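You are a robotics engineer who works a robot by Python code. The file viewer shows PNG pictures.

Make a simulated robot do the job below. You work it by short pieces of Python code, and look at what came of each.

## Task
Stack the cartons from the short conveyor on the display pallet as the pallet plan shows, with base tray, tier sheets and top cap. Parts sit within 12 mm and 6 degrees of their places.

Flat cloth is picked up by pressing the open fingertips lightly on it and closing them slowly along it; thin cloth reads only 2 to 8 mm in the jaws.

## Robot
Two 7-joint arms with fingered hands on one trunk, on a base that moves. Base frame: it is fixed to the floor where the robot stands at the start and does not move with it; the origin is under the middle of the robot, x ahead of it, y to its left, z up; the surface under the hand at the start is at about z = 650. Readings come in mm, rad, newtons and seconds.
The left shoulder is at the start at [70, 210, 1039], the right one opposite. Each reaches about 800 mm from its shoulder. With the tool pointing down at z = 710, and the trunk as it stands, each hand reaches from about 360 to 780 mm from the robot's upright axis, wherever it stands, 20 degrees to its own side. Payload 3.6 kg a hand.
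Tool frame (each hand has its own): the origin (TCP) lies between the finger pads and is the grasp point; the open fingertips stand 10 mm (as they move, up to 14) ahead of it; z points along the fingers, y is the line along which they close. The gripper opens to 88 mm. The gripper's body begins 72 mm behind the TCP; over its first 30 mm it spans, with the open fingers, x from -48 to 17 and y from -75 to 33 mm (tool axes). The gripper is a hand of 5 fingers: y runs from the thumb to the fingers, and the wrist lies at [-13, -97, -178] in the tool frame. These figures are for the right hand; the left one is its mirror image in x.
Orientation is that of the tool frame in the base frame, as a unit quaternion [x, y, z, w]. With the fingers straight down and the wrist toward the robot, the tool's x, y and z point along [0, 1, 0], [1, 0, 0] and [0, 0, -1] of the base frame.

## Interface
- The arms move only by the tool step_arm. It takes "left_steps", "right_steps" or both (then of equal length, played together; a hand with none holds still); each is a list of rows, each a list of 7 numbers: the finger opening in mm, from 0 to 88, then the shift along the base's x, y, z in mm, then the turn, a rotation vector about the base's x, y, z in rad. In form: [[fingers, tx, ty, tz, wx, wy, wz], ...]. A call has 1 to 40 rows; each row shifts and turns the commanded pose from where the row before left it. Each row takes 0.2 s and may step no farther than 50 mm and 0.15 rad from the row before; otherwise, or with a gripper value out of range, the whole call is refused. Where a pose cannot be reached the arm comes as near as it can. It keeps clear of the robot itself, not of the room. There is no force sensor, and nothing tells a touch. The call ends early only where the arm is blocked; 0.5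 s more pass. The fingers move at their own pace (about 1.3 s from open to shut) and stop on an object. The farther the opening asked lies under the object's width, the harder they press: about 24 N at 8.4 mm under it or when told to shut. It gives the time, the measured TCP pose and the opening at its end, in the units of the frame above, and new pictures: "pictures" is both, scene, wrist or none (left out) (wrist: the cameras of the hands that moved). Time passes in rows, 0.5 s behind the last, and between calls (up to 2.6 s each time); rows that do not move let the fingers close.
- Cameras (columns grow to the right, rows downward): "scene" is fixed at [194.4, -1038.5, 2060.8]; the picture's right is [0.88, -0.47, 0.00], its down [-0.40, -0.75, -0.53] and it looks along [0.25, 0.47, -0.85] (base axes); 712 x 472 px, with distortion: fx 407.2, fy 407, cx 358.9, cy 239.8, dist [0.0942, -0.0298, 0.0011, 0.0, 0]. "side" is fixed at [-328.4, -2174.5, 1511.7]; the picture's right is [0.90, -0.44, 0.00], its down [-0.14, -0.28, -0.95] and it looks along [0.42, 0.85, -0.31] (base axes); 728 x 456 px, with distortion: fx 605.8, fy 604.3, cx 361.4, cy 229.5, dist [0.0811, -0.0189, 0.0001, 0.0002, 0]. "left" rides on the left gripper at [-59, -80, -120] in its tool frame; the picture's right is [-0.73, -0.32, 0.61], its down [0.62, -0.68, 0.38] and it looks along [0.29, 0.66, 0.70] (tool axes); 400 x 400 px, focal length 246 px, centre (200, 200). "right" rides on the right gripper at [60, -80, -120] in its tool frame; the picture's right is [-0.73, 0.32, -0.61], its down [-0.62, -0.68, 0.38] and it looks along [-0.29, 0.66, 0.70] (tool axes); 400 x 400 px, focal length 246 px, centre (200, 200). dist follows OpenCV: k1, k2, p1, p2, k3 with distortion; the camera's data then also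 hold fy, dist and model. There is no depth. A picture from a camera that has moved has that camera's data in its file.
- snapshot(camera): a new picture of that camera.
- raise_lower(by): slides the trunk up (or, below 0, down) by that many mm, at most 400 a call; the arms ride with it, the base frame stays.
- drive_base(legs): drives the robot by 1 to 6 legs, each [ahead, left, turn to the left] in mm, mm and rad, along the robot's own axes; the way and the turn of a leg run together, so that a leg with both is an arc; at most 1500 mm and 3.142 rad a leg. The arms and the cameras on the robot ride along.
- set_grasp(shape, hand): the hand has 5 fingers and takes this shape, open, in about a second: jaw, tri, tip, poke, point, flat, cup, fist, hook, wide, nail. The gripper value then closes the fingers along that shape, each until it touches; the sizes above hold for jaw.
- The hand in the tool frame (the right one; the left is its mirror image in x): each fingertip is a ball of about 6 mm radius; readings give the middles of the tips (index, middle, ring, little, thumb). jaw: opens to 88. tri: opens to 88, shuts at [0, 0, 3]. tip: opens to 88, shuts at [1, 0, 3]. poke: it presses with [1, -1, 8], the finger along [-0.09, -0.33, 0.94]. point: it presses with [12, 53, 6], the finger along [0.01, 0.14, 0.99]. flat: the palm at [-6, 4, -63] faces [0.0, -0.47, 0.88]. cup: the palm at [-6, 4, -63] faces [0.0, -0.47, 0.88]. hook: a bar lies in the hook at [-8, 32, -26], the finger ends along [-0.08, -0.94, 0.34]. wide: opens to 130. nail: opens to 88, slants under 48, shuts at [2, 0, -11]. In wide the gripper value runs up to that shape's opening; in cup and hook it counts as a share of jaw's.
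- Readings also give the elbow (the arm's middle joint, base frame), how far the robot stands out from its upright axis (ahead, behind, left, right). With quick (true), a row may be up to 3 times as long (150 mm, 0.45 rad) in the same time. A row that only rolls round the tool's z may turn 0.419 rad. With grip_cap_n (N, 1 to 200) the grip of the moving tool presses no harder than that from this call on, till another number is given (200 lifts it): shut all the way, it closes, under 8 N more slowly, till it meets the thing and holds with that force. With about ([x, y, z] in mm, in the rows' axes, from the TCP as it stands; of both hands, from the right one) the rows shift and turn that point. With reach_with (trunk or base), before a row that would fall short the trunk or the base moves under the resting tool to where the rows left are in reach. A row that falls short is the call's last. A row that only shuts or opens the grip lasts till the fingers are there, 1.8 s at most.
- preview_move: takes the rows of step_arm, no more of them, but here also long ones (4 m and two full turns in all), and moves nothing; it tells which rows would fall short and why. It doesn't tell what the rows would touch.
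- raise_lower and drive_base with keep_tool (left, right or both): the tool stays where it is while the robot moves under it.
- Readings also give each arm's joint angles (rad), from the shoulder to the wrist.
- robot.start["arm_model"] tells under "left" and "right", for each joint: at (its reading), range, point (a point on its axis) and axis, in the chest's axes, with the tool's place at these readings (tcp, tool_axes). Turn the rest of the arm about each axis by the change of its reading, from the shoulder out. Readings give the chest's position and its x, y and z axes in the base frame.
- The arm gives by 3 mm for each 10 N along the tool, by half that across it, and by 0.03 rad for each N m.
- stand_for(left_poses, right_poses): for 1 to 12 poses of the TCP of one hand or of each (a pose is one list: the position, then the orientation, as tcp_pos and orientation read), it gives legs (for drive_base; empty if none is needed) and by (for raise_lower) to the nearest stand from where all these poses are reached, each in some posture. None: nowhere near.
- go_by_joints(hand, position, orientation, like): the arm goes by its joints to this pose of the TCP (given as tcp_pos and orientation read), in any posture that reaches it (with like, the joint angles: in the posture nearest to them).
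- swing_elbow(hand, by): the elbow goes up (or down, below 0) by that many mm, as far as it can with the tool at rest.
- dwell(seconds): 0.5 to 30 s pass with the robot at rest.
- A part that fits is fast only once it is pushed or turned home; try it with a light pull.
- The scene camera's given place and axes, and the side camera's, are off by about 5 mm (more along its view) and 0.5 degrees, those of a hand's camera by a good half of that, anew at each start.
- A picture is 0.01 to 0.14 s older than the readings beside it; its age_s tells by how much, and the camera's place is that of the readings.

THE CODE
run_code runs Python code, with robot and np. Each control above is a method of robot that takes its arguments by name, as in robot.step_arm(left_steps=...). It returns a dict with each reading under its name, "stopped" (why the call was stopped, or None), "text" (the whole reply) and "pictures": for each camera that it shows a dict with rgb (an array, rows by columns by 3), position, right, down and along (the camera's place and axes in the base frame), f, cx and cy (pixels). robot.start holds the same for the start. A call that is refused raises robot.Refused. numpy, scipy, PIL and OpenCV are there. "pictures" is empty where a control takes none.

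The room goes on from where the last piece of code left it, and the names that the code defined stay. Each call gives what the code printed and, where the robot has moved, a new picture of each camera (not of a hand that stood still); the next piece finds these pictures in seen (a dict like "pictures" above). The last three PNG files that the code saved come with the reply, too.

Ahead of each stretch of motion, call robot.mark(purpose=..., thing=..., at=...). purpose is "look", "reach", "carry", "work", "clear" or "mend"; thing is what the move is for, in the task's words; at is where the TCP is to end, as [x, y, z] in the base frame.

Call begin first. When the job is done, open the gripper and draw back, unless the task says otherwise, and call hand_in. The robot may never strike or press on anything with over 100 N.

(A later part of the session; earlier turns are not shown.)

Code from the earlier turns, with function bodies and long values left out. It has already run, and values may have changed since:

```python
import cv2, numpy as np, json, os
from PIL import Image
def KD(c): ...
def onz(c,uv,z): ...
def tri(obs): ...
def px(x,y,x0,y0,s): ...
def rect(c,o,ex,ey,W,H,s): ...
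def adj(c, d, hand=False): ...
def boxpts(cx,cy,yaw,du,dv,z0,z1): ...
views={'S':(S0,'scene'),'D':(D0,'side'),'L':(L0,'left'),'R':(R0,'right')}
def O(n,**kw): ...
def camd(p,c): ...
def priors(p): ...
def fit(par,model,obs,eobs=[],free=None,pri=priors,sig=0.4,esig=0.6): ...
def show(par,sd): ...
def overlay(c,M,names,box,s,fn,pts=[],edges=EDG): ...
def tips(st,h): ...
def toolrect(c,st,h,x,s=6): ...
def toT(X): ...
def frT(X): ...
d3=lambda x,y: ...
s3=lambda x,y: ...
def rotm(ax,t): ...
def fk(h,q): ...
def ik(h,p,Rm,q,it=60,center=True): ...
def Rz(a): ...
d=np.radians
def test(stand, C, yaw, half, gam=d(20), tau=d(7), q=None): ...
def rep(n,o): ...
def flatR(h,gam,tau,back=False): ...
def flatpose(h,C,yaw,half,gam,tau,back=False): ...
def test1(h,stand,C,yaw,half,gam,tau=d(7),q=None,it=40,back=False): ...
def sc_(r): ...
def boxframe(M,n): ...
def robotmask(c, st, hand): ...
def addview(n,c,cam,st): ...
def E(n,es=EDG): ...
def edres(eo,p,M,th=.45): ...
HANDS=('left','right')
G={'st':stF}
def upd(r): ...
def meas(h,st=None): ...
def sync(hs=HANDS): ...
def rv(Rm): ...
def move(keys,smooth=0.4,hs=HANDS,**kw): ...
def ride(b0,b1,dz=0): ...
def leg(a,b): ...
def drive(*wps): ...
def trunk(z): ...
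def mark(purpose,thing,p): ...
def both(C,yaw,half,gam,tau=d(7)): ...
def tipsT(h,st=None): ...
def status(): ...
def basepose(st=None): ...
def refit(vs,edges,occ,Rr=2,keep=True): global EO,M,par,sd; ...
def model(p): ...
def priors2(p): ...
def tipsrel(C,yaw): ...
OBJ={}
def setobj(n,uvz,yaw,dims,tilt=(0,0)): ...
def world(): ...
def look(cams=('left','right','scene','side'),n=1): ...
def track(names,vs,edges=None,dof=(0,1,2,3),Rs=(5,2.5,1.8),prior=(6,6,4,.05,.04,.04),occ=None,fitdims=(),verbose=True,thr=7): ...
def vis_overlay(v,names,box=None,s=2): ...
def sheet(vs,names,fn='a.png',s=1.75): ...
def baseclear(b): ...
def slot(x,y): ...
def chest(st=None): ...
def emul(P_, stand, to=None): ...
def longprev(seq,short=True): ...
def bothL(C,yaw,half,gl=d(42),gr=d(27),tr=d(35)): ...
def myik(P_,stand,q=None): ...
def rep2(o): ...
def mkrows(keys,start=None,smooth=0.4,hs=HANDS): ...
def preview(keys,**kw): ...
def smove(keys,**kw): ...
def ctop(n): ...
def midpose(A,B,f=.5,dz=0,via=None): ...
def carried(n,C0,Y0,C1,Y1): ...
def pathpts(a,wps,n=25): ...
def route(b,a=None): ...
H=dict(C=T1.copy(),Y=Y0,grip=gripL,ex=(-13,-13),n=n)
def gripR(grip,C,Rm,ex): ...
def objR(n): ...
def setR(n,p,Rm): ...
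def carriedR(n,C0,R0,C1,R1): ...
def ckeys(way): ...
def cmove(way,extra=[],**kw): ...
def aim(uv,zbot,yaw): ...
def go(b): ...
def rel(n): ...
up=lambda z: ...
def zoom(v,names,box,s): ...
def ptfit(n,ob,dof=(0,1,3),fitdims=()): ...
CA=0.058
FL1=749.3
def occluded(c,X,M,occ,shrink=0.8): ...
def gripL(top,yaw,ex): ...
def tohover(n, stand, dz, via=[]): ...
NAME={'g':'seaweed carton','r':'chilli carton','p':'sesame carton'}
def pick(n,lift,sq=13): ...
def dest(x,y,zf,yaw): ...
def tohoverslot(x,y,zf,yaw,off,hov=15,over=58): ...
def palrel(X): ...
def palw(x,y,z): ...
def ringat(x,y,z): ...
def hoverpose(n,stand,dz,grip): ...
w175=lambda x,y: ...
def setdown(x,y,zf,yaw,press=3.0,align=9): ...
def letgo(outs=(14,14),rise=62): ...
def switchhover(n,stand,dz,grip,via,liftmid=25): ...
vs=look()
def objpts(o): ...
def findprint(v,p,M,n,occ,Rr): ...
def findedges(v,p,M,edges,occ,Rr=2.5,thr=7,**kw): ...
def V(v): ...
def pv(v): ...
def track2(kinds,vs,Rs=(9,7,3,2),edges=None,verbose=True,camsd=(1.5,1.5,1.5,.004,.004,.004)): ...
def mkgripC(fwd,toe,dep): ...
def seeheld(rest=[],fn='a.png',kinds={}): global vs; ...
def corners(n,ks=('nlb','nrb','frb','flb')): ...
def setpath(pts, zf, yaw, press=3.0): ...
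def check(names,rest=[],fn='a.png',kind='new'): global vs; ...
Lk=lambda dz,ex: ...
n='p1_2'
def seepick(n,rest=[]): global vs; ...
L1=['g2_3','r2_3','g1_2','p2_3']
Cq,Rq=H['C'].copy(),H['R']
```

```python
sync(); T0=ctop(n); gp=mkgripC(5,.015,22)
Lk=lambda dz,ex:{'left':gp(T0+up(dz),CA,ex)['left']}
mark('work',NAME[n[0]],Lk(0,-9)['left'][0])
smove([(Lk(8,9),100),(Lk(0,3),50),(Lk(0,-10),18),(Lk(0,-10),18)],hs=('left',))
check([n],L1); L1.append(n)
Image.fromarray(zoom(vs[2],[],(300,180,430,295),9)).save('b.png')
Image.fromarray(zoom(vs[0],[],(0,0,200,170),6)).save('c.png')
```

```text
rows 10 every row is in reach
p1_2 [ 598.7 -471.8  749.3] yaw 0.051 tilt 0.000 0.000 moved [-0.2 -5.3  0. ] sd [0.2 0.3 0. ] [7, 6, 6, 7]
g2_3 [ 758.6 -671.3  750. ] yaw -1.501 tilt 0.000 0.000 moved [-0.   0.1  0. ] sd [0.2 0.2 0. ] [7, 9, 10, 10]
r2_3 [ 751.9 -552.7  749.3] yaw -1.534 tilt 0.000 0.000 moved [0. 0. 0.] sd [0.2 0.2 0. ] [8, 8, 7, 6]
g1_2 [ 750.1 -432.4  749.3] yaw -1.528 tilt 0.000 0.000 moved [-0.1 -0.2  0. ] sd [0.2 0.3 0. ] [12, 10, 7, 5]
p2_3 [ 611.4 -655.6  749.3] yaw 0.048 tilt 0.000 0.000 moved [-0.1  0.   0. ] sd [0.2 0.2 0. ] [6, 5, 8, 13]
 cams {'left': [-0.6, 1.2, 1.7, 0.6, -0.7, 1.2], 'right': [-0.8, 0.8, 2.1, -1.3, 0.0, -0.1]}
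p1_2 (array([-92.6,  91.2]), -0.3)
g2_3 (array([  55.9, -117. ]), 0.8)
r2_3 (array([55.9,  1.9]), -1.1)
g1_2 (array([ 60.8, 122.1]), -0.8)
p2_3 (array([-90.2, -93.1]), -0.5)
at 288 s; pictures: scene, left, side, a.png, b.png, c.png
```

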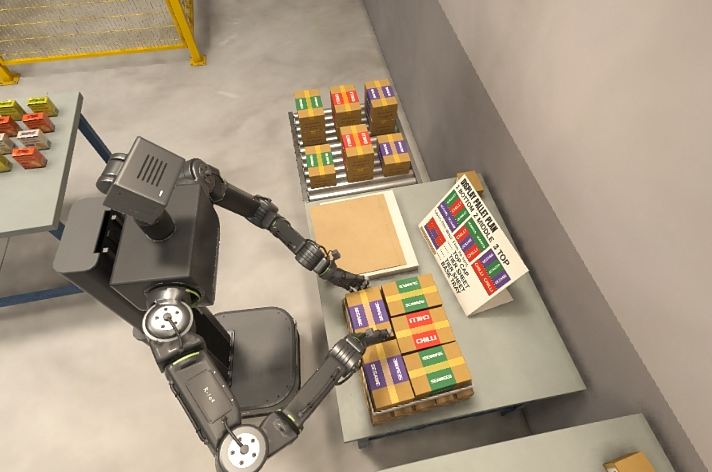

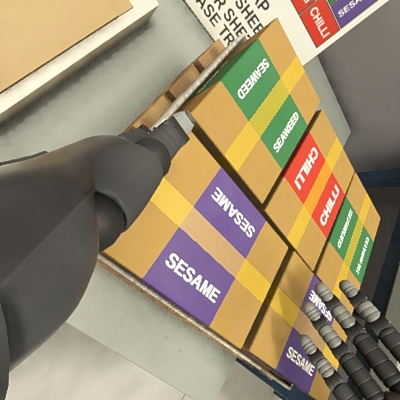

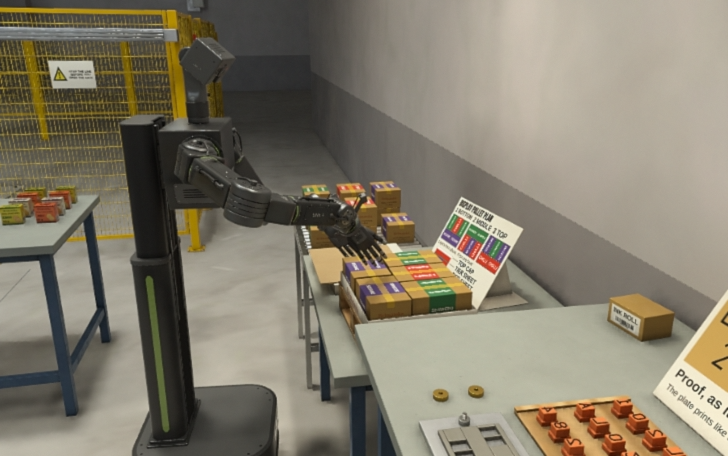

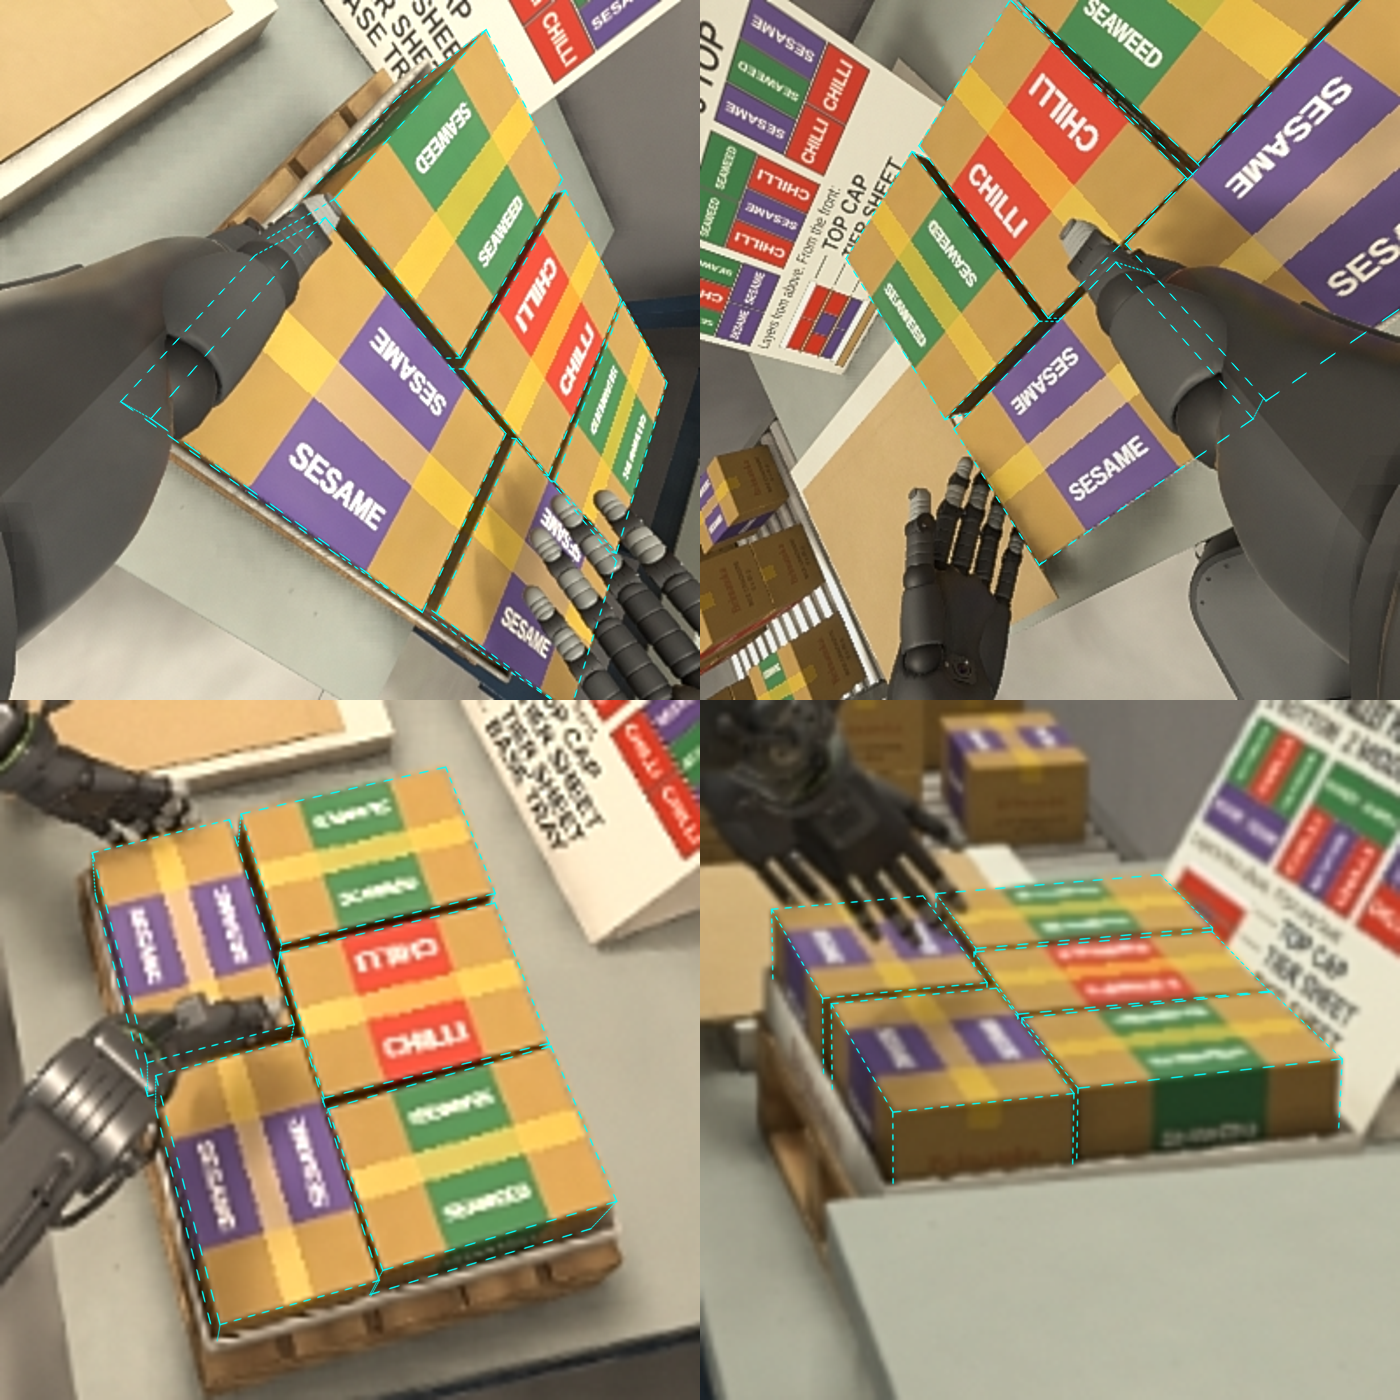

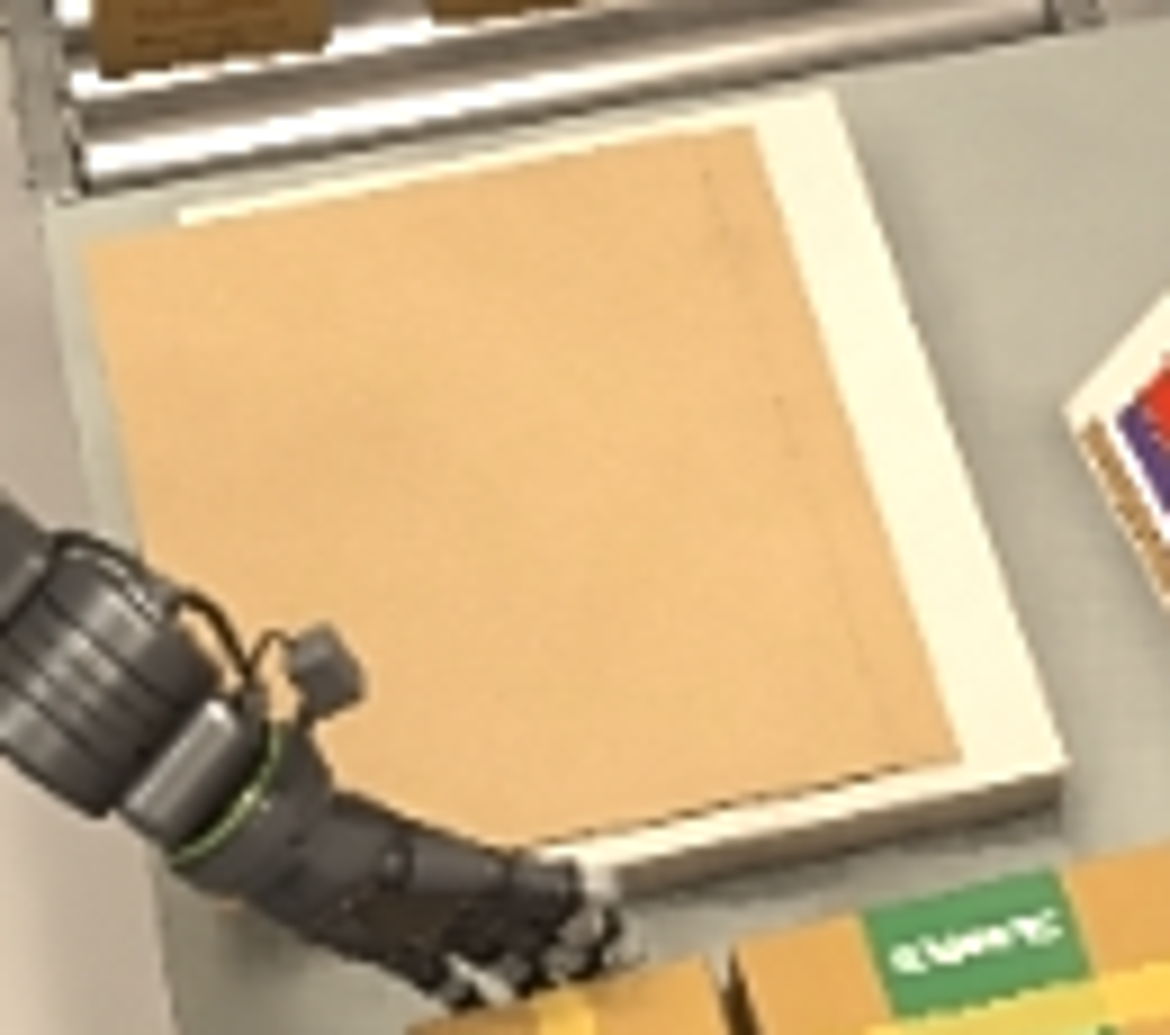

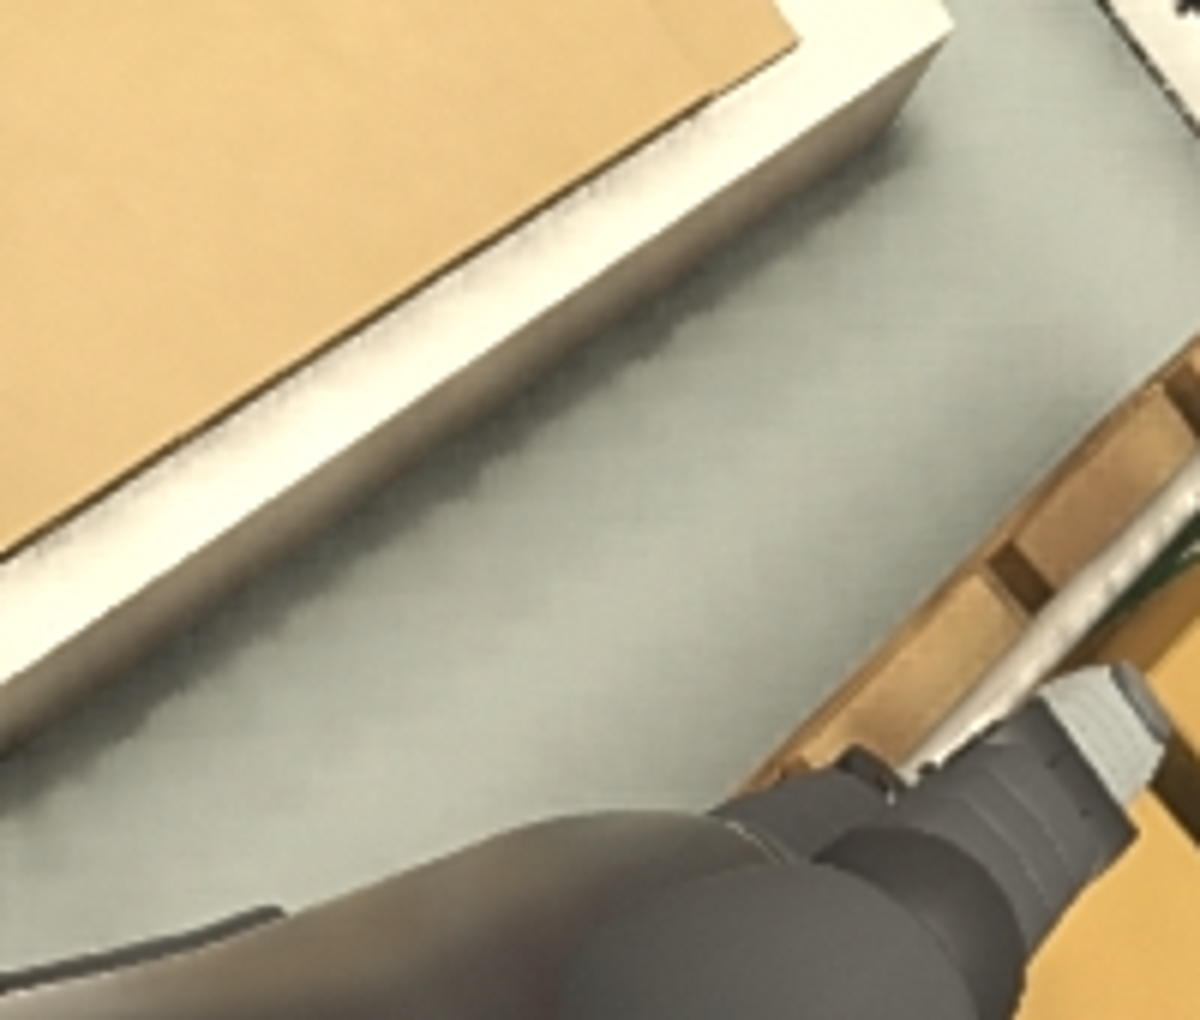

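```python
import inspect
status()
```

```text
crop (img, box, s, name)
least_squares (fun, x0, jac='2-point', bounds=(-inf, inf), method='trf', ftol=1e-08, xtol=1e-08, gtol=1e-08, x_scale=None, loss='linear', f_scale=1.0, diff_step=None, tr_solver=None, tr_options=None, jac_sparsity=None, max_nfev=None, verbose=0, args=(), kwargs=None, callback=None, workers=None)
KD (c)
camR (c)
proj (c, X)
ray (c, uv)
onz (c, uv, z)
tri (obs)
px (x, y, x0, y0, s)
sa (x, y)
sb (x, y)
sc (x, y)
dc (x, y)
w3 (x, y)
snap (cam, n=4)
rect (c, o, ex, ey, W, H, s)
adj (c, d, hand=False)
boxpts (cx, cy, yaw, du, dv, z0, z1)
model (p)
O (n, **kw)
camd (p, c)
priors (p)
fit (par, model, obs, eobs=[], free=None, pri=<function priors at 0x7fc53d7577e0>, sig=0.4, esig=0.6)
show (par, sd)
overlay (c, M, names, box, s, fn, pts=[], edges=[('nlt', 'nrt'), ('nrt', 'frt'), ('frt', 'flt'), ('flt', 'nlt'), ('nlb', 'nrb'), ('nrb', 'frb'), ('frb', 'flb'), ('flb', 'nlb'), ('nlt', 'nlb'), ('nrt', 'nrb'), ('frt', 'frb'), ('flt', 'flb')])
tips (st, h)
V (v)
toolrect (c, st, h, x, s=6)
toT (X)
frT (X)
d3 (x, y)
s3 (x, y)
rotm (ax, t)
fk (h, q)
ik (h, p, Rm, q, it=60, center=True)
Rz (a)
flatR (h, gam, tau, back=False)
flatpose (h, C, yaw, half, gam, tau, back=False)
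test (stand, C, yaw, half, gam=np.float64(0.3490658503988659), tau=np.float64(0.12217304763960307), q=None)
rep (n, o)
test1 (h, stand, C, yaw, half, gam, tau=np.float64(0.12217304763960307), q=None, it=40, back=False)
sc_ (r)
map_coordinates (input, coordinates, output=None, order=3, mode='constant', cval=0.0, prefilter=True)
gaussian_filter (input, sigma, order=0, output=None, mode='reflect', cval=0.0, truncate=4.0, *, radius=None, axes=None)
boxframe (M, n)
occluded (c, X, M, occ, shrink=0.8)
robotmask (c, st, hand)
addview (n, c, cam, st)
findedges (v, p, M, edges, occ, Rr=2.5, thr=7, **kw)
E (n, es=[('nlt', 'nrt'), ('nrt', 'frt'), ('frt', 'flt'), ('flt', 'nlt'), ('nlb', 'nrb'), ('nrb', 'frb'), ('frb', 'flb'), ('flb', 'nlb'), ('nlt', 'nlb'), ('nrt', 'nrb'), ('frt', 'frb'), ('flt', 'flb')])
priors2 (p)
edres (eo, p, M, th=0.45)
upd (r)
meas (h, st=None)
basepose (st=None)
sync (hs=('left', 'right'))
rv (Rm)
mkrows (keys, start=None, smooth=0.4, hs=('left', 'right'))
preview (keys, **kw)
ride (b0, b1, dz=0)
leg (a, b)
drive (*wps)
trunk (z)
mark (purpose, thing, p)
both (C, yaw, half, gam, tau=np.float64(0.12217304763960307))
tipsT (h, st=None)
status ()
refit (vs, edges, occ, Rr=2, keep=True)
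model0 (p)
pr0 (p)
tipsrel (C, yaw)
setobj (n, uvz, yaw, dims, tilt=(0, 0))
objpts (o)
world ()
look (cams=('left', 'right', 'scene', 'side'), n=1)
track (names, vs, edges=None, dof=(0, 1, 2, 3), Rs=(5, 2.5, 1.8), prior=(6, 6, 4, 0.05, 0.04, 0.04), occ=None, fitdims=(), verbose=True, thr=7)
vis_overlay (v, names, box=None, s=2)
sheet (vs, names, fn='a.png', s=1.75)
baseclear (b)
slot (x, y)
chest (st=None)
emul (P_, stand, to=None)
longprev (seq, short=True)
bothL (C, yaw, half, gl=np.float64(0.7330382858376184), gr=np.float64(0.47123889803846897), tr=np.float64(0.6108652381980153))
myik (P_, stand, q=None)
rep2 (o)
smove (keys, **kw)
gripL (top, yaw, ex)
gripC (top, yaw, ex)
ctop (n)
midpose (A, B, f=0.5, dz=0, via=None)
carried (n, C0, Y0, C1, Y1)
pathpts (a, wps, n=25)
route (b, a=None)
go (b)
ckeys (way)
cmove (way, extra=[], **kw)
aim (uv, zbot, yaw)
gripR (grip, C, Rm, ex)
objR (n)
setR (n, p, Rm)
carriedR (n, C0, R0, C1, R1)
rel (n)
up (z)
zoom (v, names, box, s)
ptfit (n, ob, dof=(0, 1, 3), fitdims=())
_occ (c, X, M, occ, shrink=0.8)
tohover (n, stand, dz, via=[])
pick (n, lift, sq=13)
seeheld (rest=[], fn='a.png', kinds={})
dest (x, y, zf, yaw)
tohoverslot (x, y, zf, yaw, off, hov=15, over=58)
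setdown (x, y, zf, yaw, press=3.0, align=9)
letgo (outs=(14, 14), rise=62)
check (names, rest=[], fn='a.png', kind='new')
palrel (X)
palw (x, y, z)
ringat (x, y, z)
hoverpose (n, stand, dz, grip)
w175 (x, y)
switchhover (n, stand, dz, grip, via, liftmid=25)
find_peaks (x, height=None, threshold=None, distance=None, prominence=None, width=None, wlen=None, rel_height=0.5, plateau_size=None)
_objpts (o)
findprint (v, p, M, n, occ, Rr)
_findedges (v, p, M, edges, occ, Rr=2.5, thr=7, step=4, maxn=14)
pv (v)
track2 (kinds, vs, Rs=(9, 7, 3, 2), edges=None, verbose=True, camsd=(1.5, 1.5, 1.5, 0.004, 0.004, 0.004))
mkgripC (fwd, toe, dep)
corners (n, ks=('nlb', 'nrb', 'frb', 'flb'))
setpath (pts, zf, yaw, press=3.0)
gp (top, yaw, ex)
Lk (dz, ex)
seepick (n, rest=[])
t 287.9 chest z 1186.4
left tcp [ 576.5 -432.   881.6] dev [ 0.1  0.1 -0.9] rot [ 0.005 -0.004 -0.002] q [ 0.39  0.31 -0.9   1.92  0.12 -1.07  2.62] elb [305.4 -64.4 914.9] open 80.7
right tcp [ 589.9 -521.2  945.9] dev [-0.5 -0.7  1. ] rot [0. 0. 0.] q [ 1.32  1.11 -1.66  1.9   1.54 -0.49  1.99] elb [ 256.7 -816.8 1142.8] open 0.0
at 288 s; pictures: none, as the robot has not moved
```

```python
print(list(G['st'].keys()))
vs=look(n=3)
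print(vs)
for v in vs:
    Image.fromarray(views[v][0]['rgb'].astype(np.uint8)).save('v_%s.png'%views[v][1])
sc_img=views[vs[2]][0]['rgb'].astype(np.uint8); sd_img=views[vs[3]][0]['rgb'].astype(np.uint8)
Image.fromarray(cv2.resize(sc_img,None,fx=2,fy=2,interpolation=cv2.INTER_CUBIC)).save('a.png')
Image.fromarray(cv2.resize(sd_img,None,fx=2,fy=2,interpolation=cv2.INTER_CUBIC)).save('b.png')
Image.fromarray(cv2.resize(np.hstack([views[v][0]['rgb'].astype(np.uint8) for v in vs[:2]]),None,fx=2,fy=2,interpolation=cv2.INTER_CUBIC)).save('c.png')
```

```text
['stopped', 'text', 'time', 'left_tcp_pos', 'left_orientation', 'left_opening', 'left_shape', 'left_fingertips', 'left_joint angles', 'left_elbow', 'right_tcp_pos', 'right_orientation', 'right_opening', 'right_shape', 'right_fingertips', 'right_joint angles', 'right_elbow', "left joints allow a turn about the tool's z of", 'trunk travel left (down, up)', 'robot x, y, heading', 'stands out', 'chest position', 'chest axes', 'pictures']
['v_34_left', 'v_34_right', 'v_34_scene', 'v_34_side']
at 288 s; pictures: a.png, b.png, c.png
```

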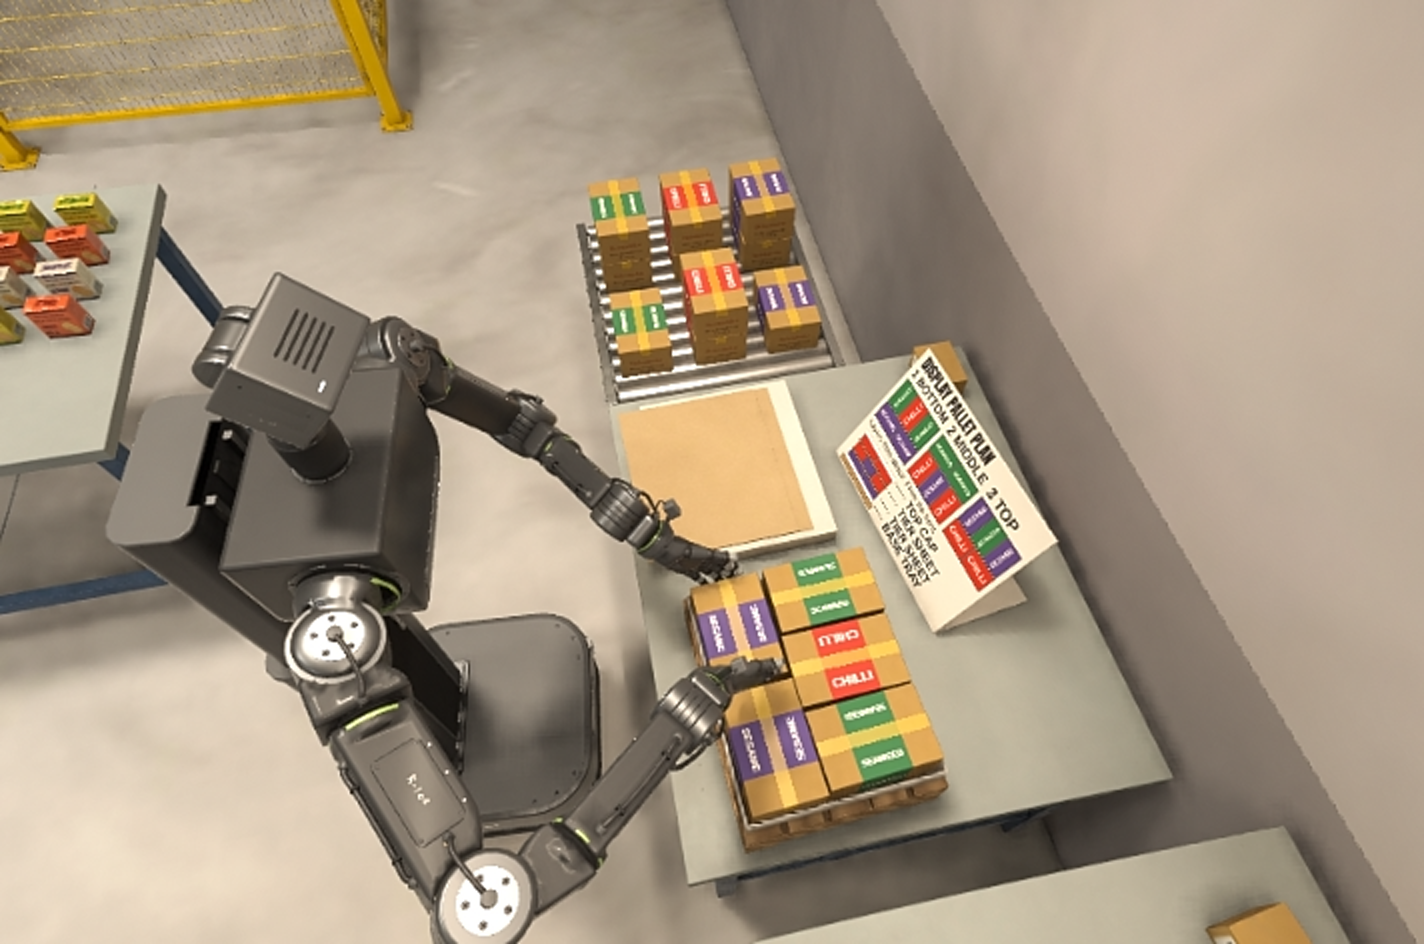

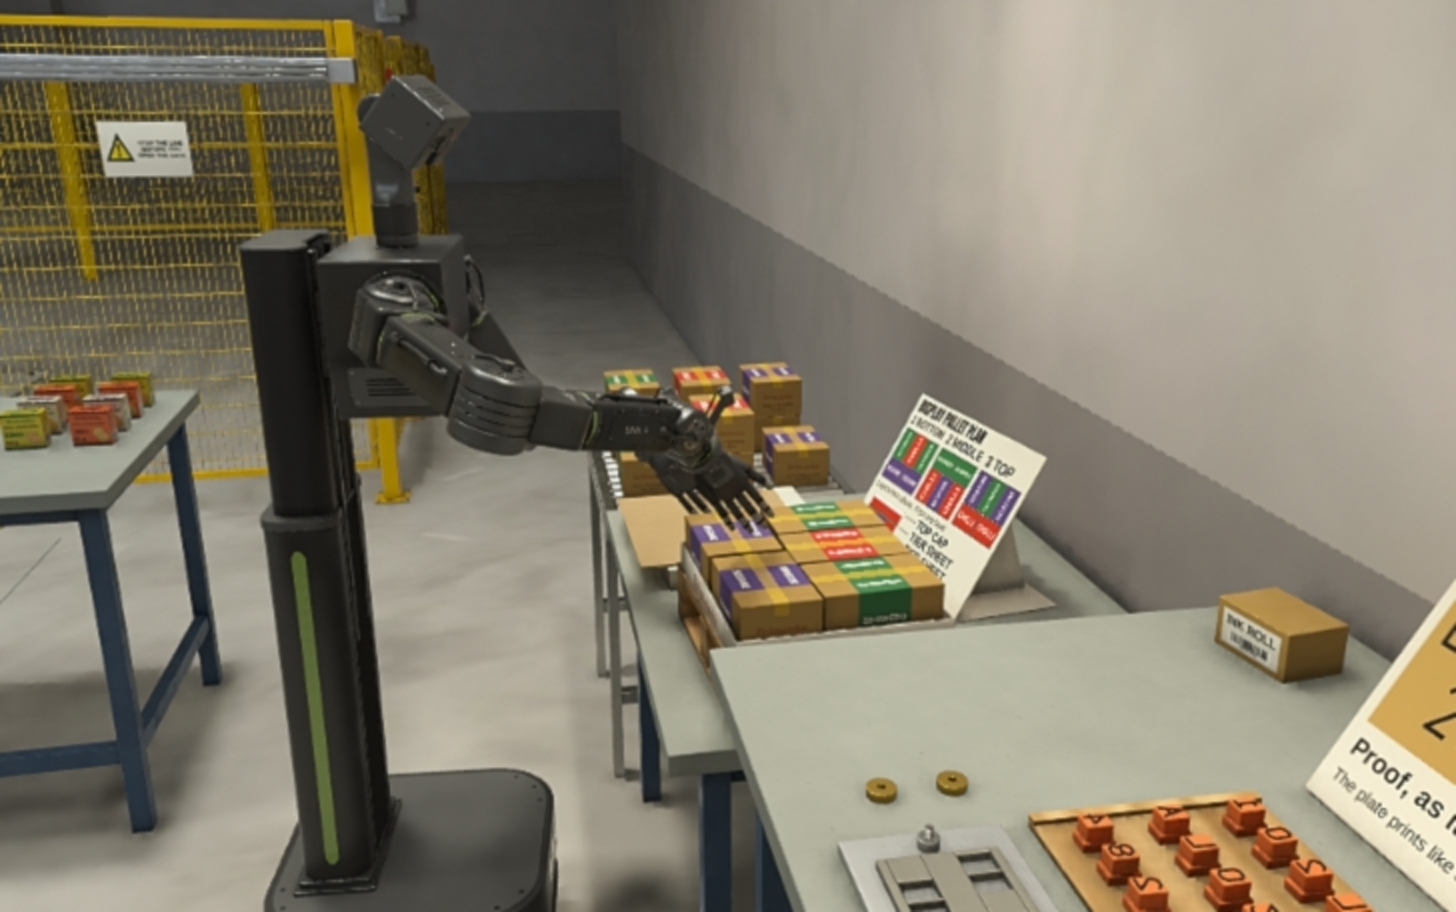

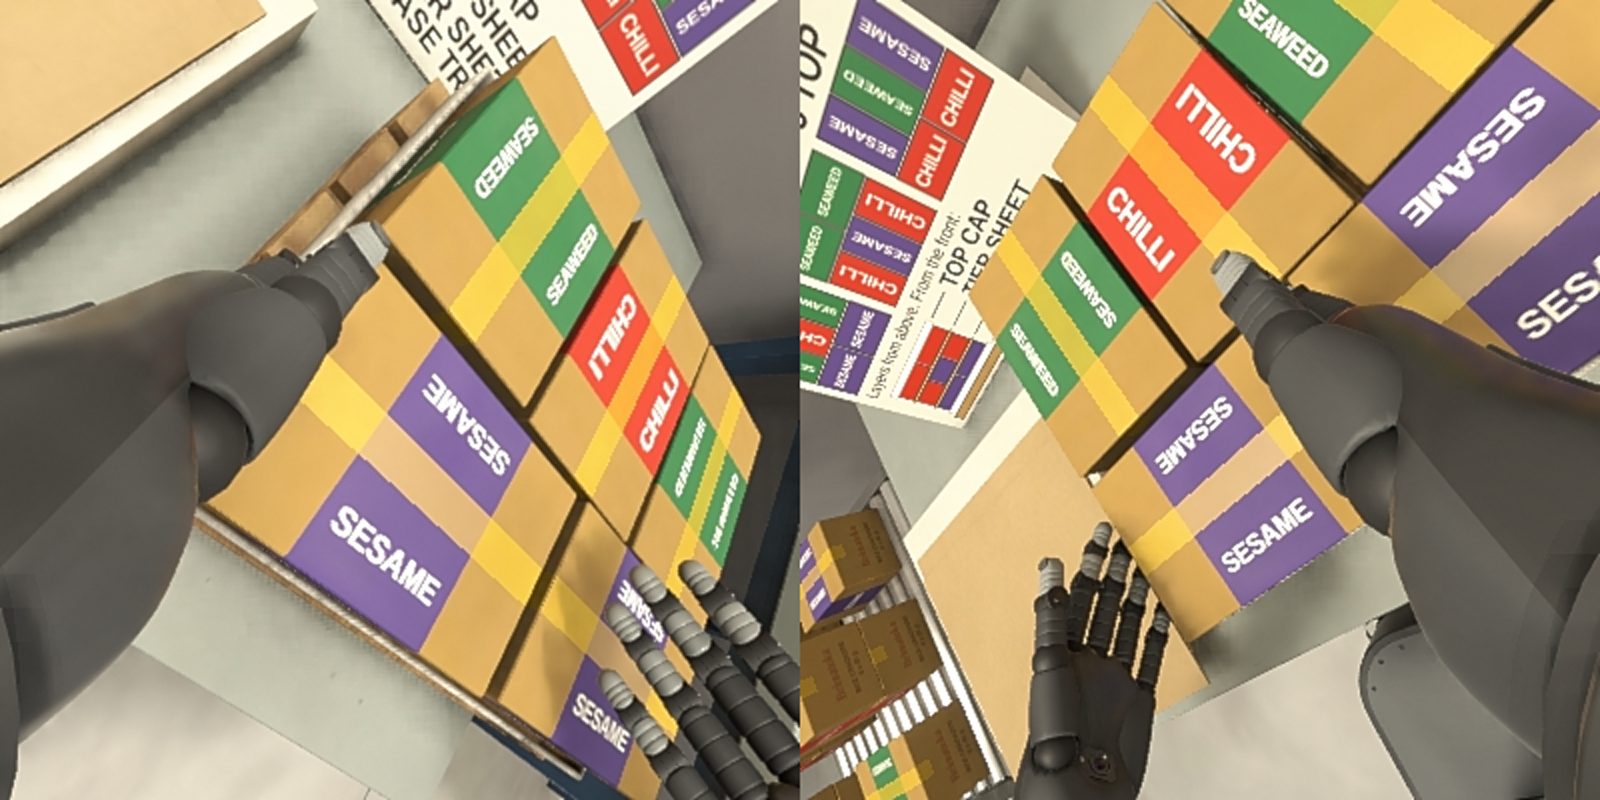

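```python
def cr(v,box,s,gain=1.):
    im=Image.fromarray(views[v][0]['rgb']).crop(box).resize((round((box[2]-box[0])*s),round((box[3]-box[1])*s)),Image.BICUBIC); return np.array(im)
Image.fromarray(np.hstack([cr(vs[2],(300,180,430,290),7),cr(vs[3],(295,225,365,305),770/80)])).save('a.png')
Image.fromarray(cr(vs[1],(40,180,240,400),5)).save('b.png')
Image.fromarray(cr(vs[0],(0,0,200,140),6)).save('c.png')
print(vs)
import textwrap
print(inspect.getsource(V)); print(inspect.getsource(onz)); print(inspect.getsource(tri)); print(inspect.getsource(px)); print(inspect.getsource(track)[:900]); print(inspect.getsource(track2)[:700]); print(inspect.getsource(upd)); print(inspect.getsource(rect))
print([k for k in views])
```

```text
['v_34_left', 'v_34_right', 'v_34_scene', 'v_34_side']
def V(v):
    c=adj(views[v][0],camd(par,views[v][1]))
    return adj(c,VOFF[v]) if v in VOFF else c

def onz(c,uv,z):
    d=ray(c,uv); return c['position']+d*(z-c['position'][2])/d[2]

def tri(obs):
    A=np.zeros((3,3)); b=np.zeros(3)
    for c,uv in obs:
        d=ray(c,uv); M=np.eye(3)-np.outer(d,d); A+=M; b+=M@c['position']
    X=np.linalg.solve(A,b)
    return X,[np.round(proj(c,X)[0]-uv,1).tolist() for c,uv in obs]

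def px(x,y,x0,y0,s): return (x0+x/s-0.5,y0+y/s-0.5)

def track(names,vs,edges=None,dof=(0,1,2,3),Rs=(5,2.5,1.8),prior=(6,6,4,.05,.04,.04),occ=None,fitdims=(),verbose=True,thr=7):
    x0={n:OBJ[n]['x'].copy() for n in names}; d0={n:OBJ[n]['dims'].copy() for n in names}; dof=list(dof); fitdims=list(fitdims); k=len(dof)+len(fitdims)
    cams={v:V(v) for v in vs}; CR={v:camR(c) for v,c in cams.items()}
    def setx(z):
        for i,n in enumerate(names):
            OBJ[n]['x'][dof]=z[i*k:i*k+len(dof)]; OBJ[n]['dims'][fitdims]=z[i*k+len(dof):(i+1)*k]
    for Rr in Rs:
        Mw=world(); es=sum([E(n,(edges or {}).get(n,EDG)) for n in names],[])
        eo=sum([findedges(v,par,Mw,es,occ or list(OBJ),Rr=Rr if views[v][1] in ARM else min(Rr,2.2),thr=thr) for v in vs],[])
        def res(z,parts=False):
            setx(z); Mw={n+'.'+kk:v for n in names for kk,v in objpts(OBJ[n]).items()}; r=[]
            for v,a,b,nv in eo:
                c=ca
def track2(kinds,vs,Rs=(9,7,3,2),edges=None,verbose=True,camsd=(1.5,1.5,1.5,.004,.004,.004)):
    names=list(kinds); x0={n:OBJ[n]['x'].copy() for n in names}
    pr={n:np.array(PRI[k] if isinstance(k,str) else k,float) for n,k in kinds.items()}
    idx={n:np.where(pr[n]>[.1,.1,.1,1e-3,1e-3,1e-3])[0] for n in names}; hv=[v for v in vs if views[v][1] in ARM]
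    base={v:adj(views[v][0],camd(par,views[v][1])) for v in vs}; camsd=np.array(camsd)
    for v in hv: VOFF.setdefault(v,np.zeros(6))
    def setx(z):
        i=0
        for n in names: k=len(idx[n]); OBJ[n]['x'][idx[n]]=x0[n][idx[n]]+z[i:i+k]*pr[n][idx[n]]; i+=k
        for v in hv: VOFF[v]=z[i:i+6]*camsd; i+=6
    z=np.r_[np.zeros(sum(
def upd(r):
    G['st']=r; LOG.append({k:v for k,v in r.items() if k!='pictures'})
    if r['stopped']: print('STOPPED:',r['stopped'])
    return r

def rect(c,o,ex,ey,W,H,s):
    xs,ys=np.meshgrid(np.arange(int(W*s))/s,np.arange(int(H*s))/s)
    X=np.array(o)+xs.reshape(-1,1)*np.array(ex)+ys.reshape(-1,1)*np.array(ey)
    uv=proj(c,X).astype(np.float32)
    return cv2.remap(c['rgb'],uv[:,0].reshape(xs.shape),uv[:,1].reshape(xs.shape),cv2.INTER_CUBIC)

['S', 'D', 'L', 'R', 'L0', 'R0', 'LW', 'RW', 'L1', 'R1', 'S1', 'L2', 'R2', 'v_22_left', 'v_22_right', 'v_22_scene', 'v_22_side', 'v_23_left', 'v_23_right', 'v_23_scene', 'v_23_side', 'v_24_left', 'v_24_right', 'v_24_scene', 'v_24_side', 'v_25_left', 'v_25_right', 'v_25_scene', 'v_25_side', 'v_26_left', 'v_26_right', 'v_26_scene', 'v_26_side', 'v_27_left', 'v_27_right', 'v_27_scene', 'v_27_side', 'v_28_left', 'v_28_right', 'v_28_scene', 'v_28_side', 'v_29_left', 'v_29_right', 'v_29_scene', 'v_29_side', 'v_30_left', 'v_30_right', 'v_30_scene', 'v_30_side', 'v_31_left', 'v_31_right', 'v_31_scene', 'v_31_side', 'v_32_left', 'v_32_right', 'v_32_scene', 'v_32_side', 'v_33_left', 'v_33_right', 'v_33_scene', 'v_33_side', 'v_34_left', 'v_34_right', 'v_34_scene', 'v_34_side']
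at 288 s; pictures: a.png, b.png, c.png
```

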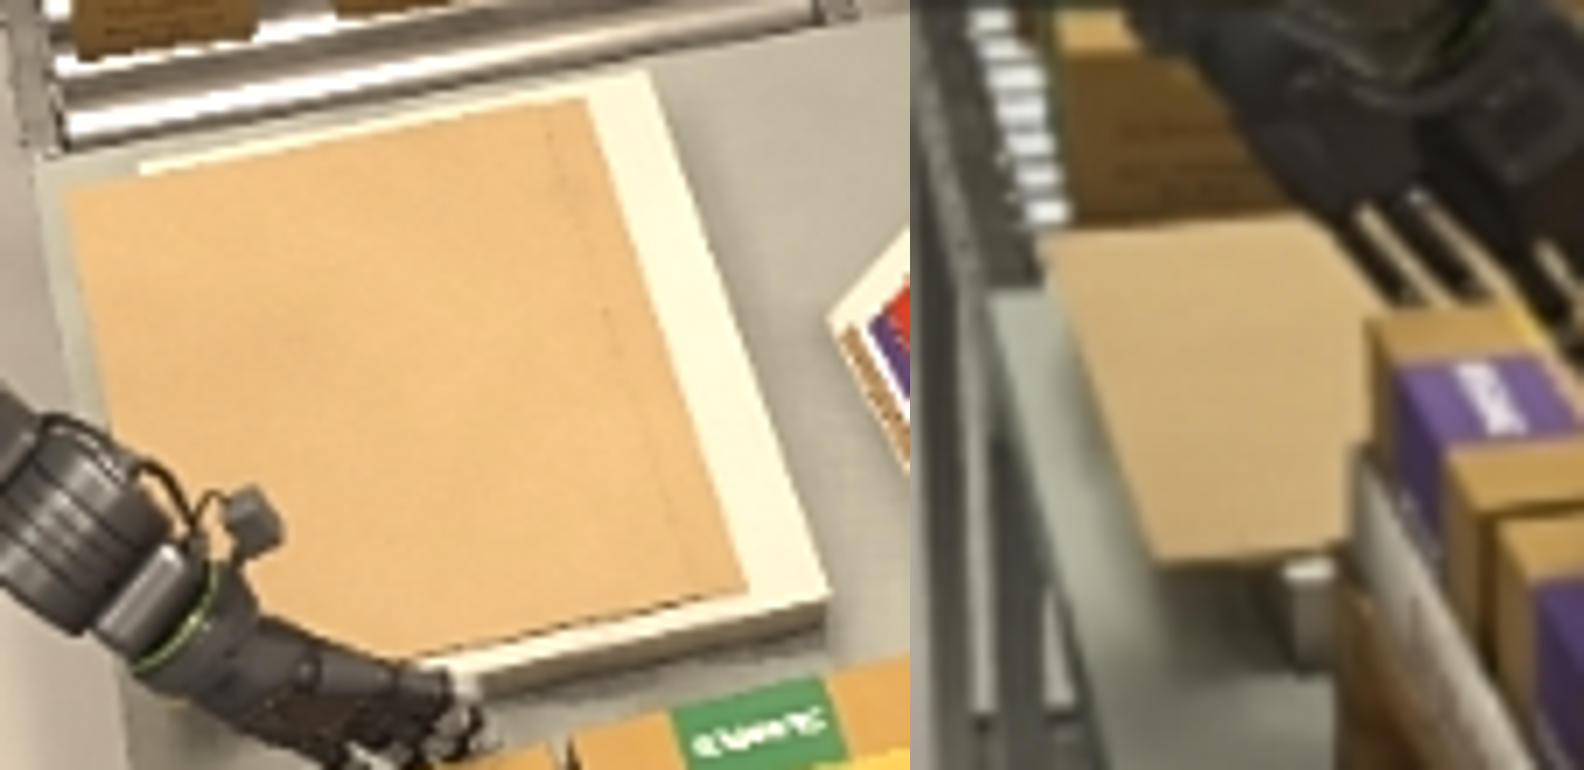

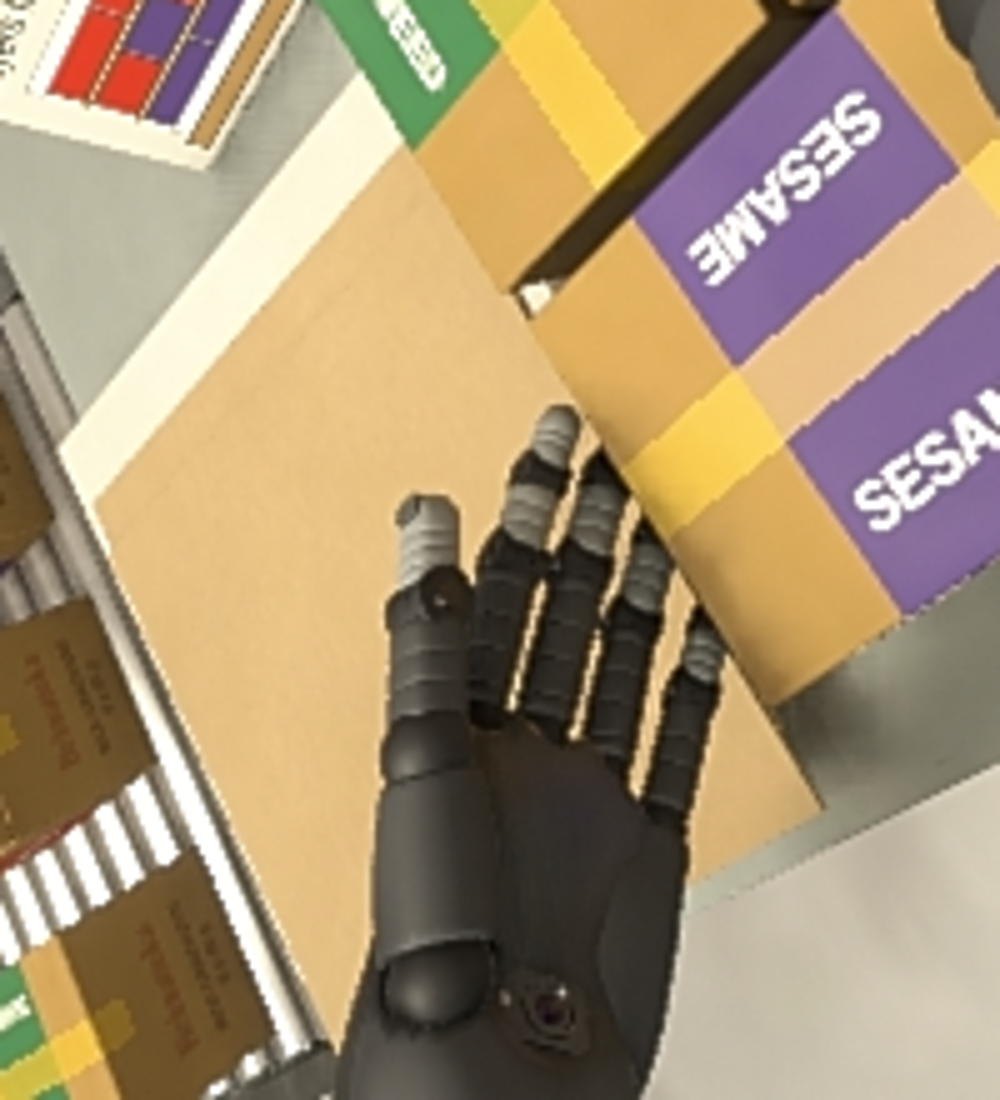

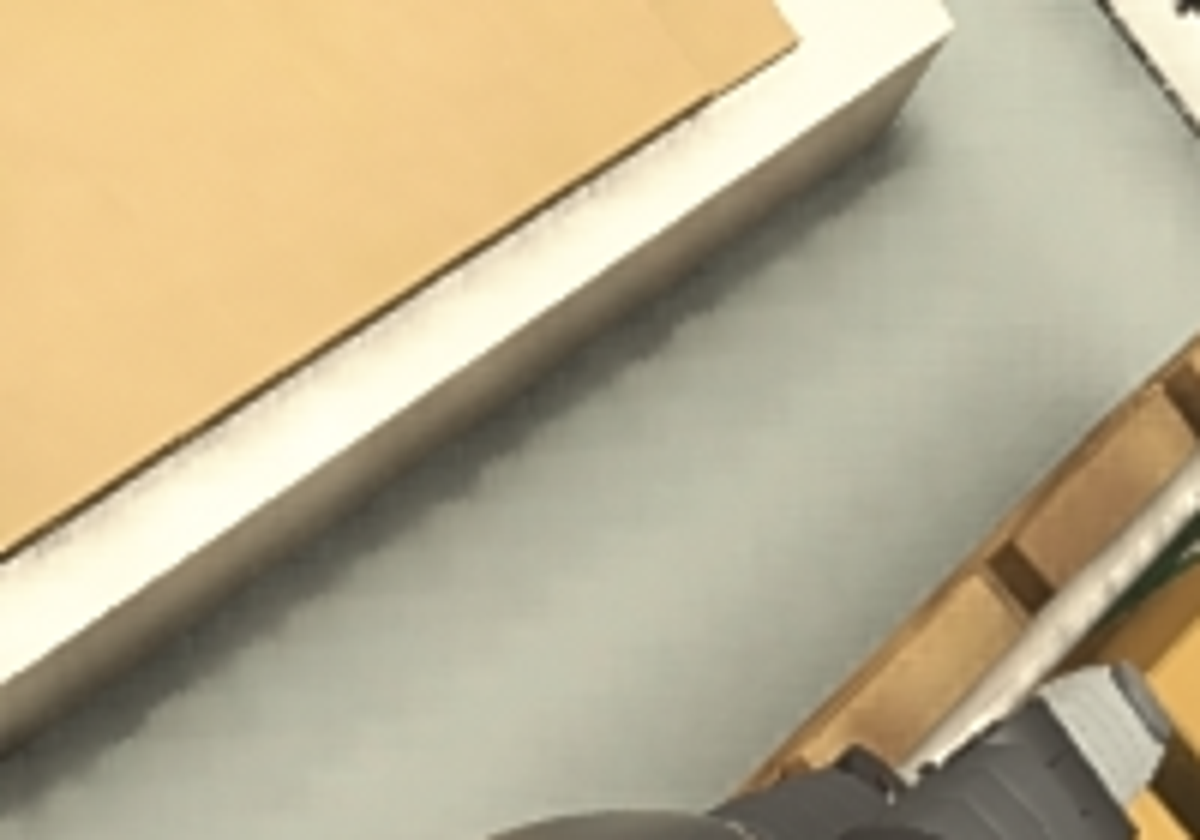

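```python
vL,vR,vS,vD=vs
setobj('cap',(680,-83,650.5),.02,(310,370,40)); setobj('s2',(641,-84,690.5),.02,(290,350,3)); setobj('s1',(619,-84,693.5),.02,(290,350,3))
S7=lambda x,y:px(x,y,300,180,7); D9=lambda x,y:px(x-910,y,295,225,9.625); R5=lambda x,y:px(x,y,40,180,5); L6=lambda x,y:px(x,y,0,0,6)
ptfit('cap',[(vS,'nlt',S7(138,163)),(vS,'flt',S7(647,69)),(vS,'frt',S7(831,594)),(vS,'frb',S7(826,628)),(vD,'nrt',D9(1282,570)),(vD,'nrb',D9(1295,665)),(vR,'flt',R5(62,452)),(vL,'frt',L6(955,27)),(vL,'frb',L6(893,125))],dof=(0,1,3),fitdims=(0,1,2))
ptfit('s1',[(vS,'nlt',S7(61,189)),(vS,'flt',S7(545,104)),(vS,'frt',S7(706,596)),(vD,'nlt',D9(1036,238)),(vD,'nrt',D9(1152,560)),(vR,'nrt',R5(824,806)),(vL,'frt',L6(712,90))],dof=(0,1,2,3),fitdims=(0,1))
OBJ['s2']['dims'][:]=OBJ['s1']['dims']
ptfit('s2',[(vS,'flt',S7(585,98)),(vS,'frt',S7(749,588)),(vR,'flt',R5(92,503)),(vL,'frt',L6(800,40))],dof=(0,1,2,3))
sheet(vs,['cap','s1','s2'],'a.png',s=2)
print(G['st']['text'])
```

```text
cap [679.324 -79.998 650.5     0.025   0.      0.   ] [317.1 373.9  39. ] [-0.2  0.3  0.5 -0.1  0.8  0.2 -0.2 -0.   1.6  2.2 -0.5  3.3 -1.8 -0.3
 -0.6 -0.3 -1.3  0.7]
s1 [620.98  -80.61  689.777   0.026   0.      0.   ] [294.5 349.4   3. ] [ 0.2  0.5 -0.7 -1.  -0.4  0.1  0.4  1.3  0.4  2.  -0.7  1.6  0.7 -0.1]
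s2 [648.748 -80.003 687.886   0.024   0.      0.   ] [294.5 349.4   3. ] [ 0.7 -1.   1.1  0.1 -0.   0.7 -0.3  0.5]
time: 287.9
left_tcp_pos: [434.8, -574.4, 881.6]
left_orientation: [0.258, 0.745, -0.561, 0.254]
left_opening: 80.7
left_shape: flat
left_fingertips: [[-10.1, 81.3, -21.9], [9.5, 89.6, -18.8], [27.5, 81.8, -21.7], [45.8, 64.0, -31.3], [-34.0, 46.8, -38.9]]
left_joint angles: [0.389, 0.309, -0.895, 1.915, 0.115, -1.072, 2.625]
left_elbow: [275.7, -146.2, 914.9]
right_tcp_pos: [423.0, -663.8, 945.9]
right_orientation: [0.795, 0.06, 0.327, -0.508]
right_opening: 0.0
right_shape: flat
right_fingertips: [[9.9, 81.9, -23.1], [-8.9, 88.8, -16.7], [-28.3, 82.4, -20.0], [-46.1, 63.5, -29.6], [33.6, 48.1, -40.1]]
right_joint angles: [1.318, 1.114, -1.662, 1.895, 1.538, -0.492, 1.993]
right_elbow: [21.2, -855.9, 1142.8]
left joints allow a turn about the tool's z of: [1.222, -1.222]
trunk travel left (down, up): [-723.0, 217.0]
robot x, y, heading: [-13.6, -332.6, -0.376]
stands out: [589.0, 267.0, 350.0, 541.0]
chest position: [-12.1, -337.3, 1186.4]
chest axes: [[0.9308, -0.3654, -0.0023], [0.3654, 0.9308, 0.0007], [0.0019, -0.0015, 1.0]]
at 288 s; pictures: a.png
```

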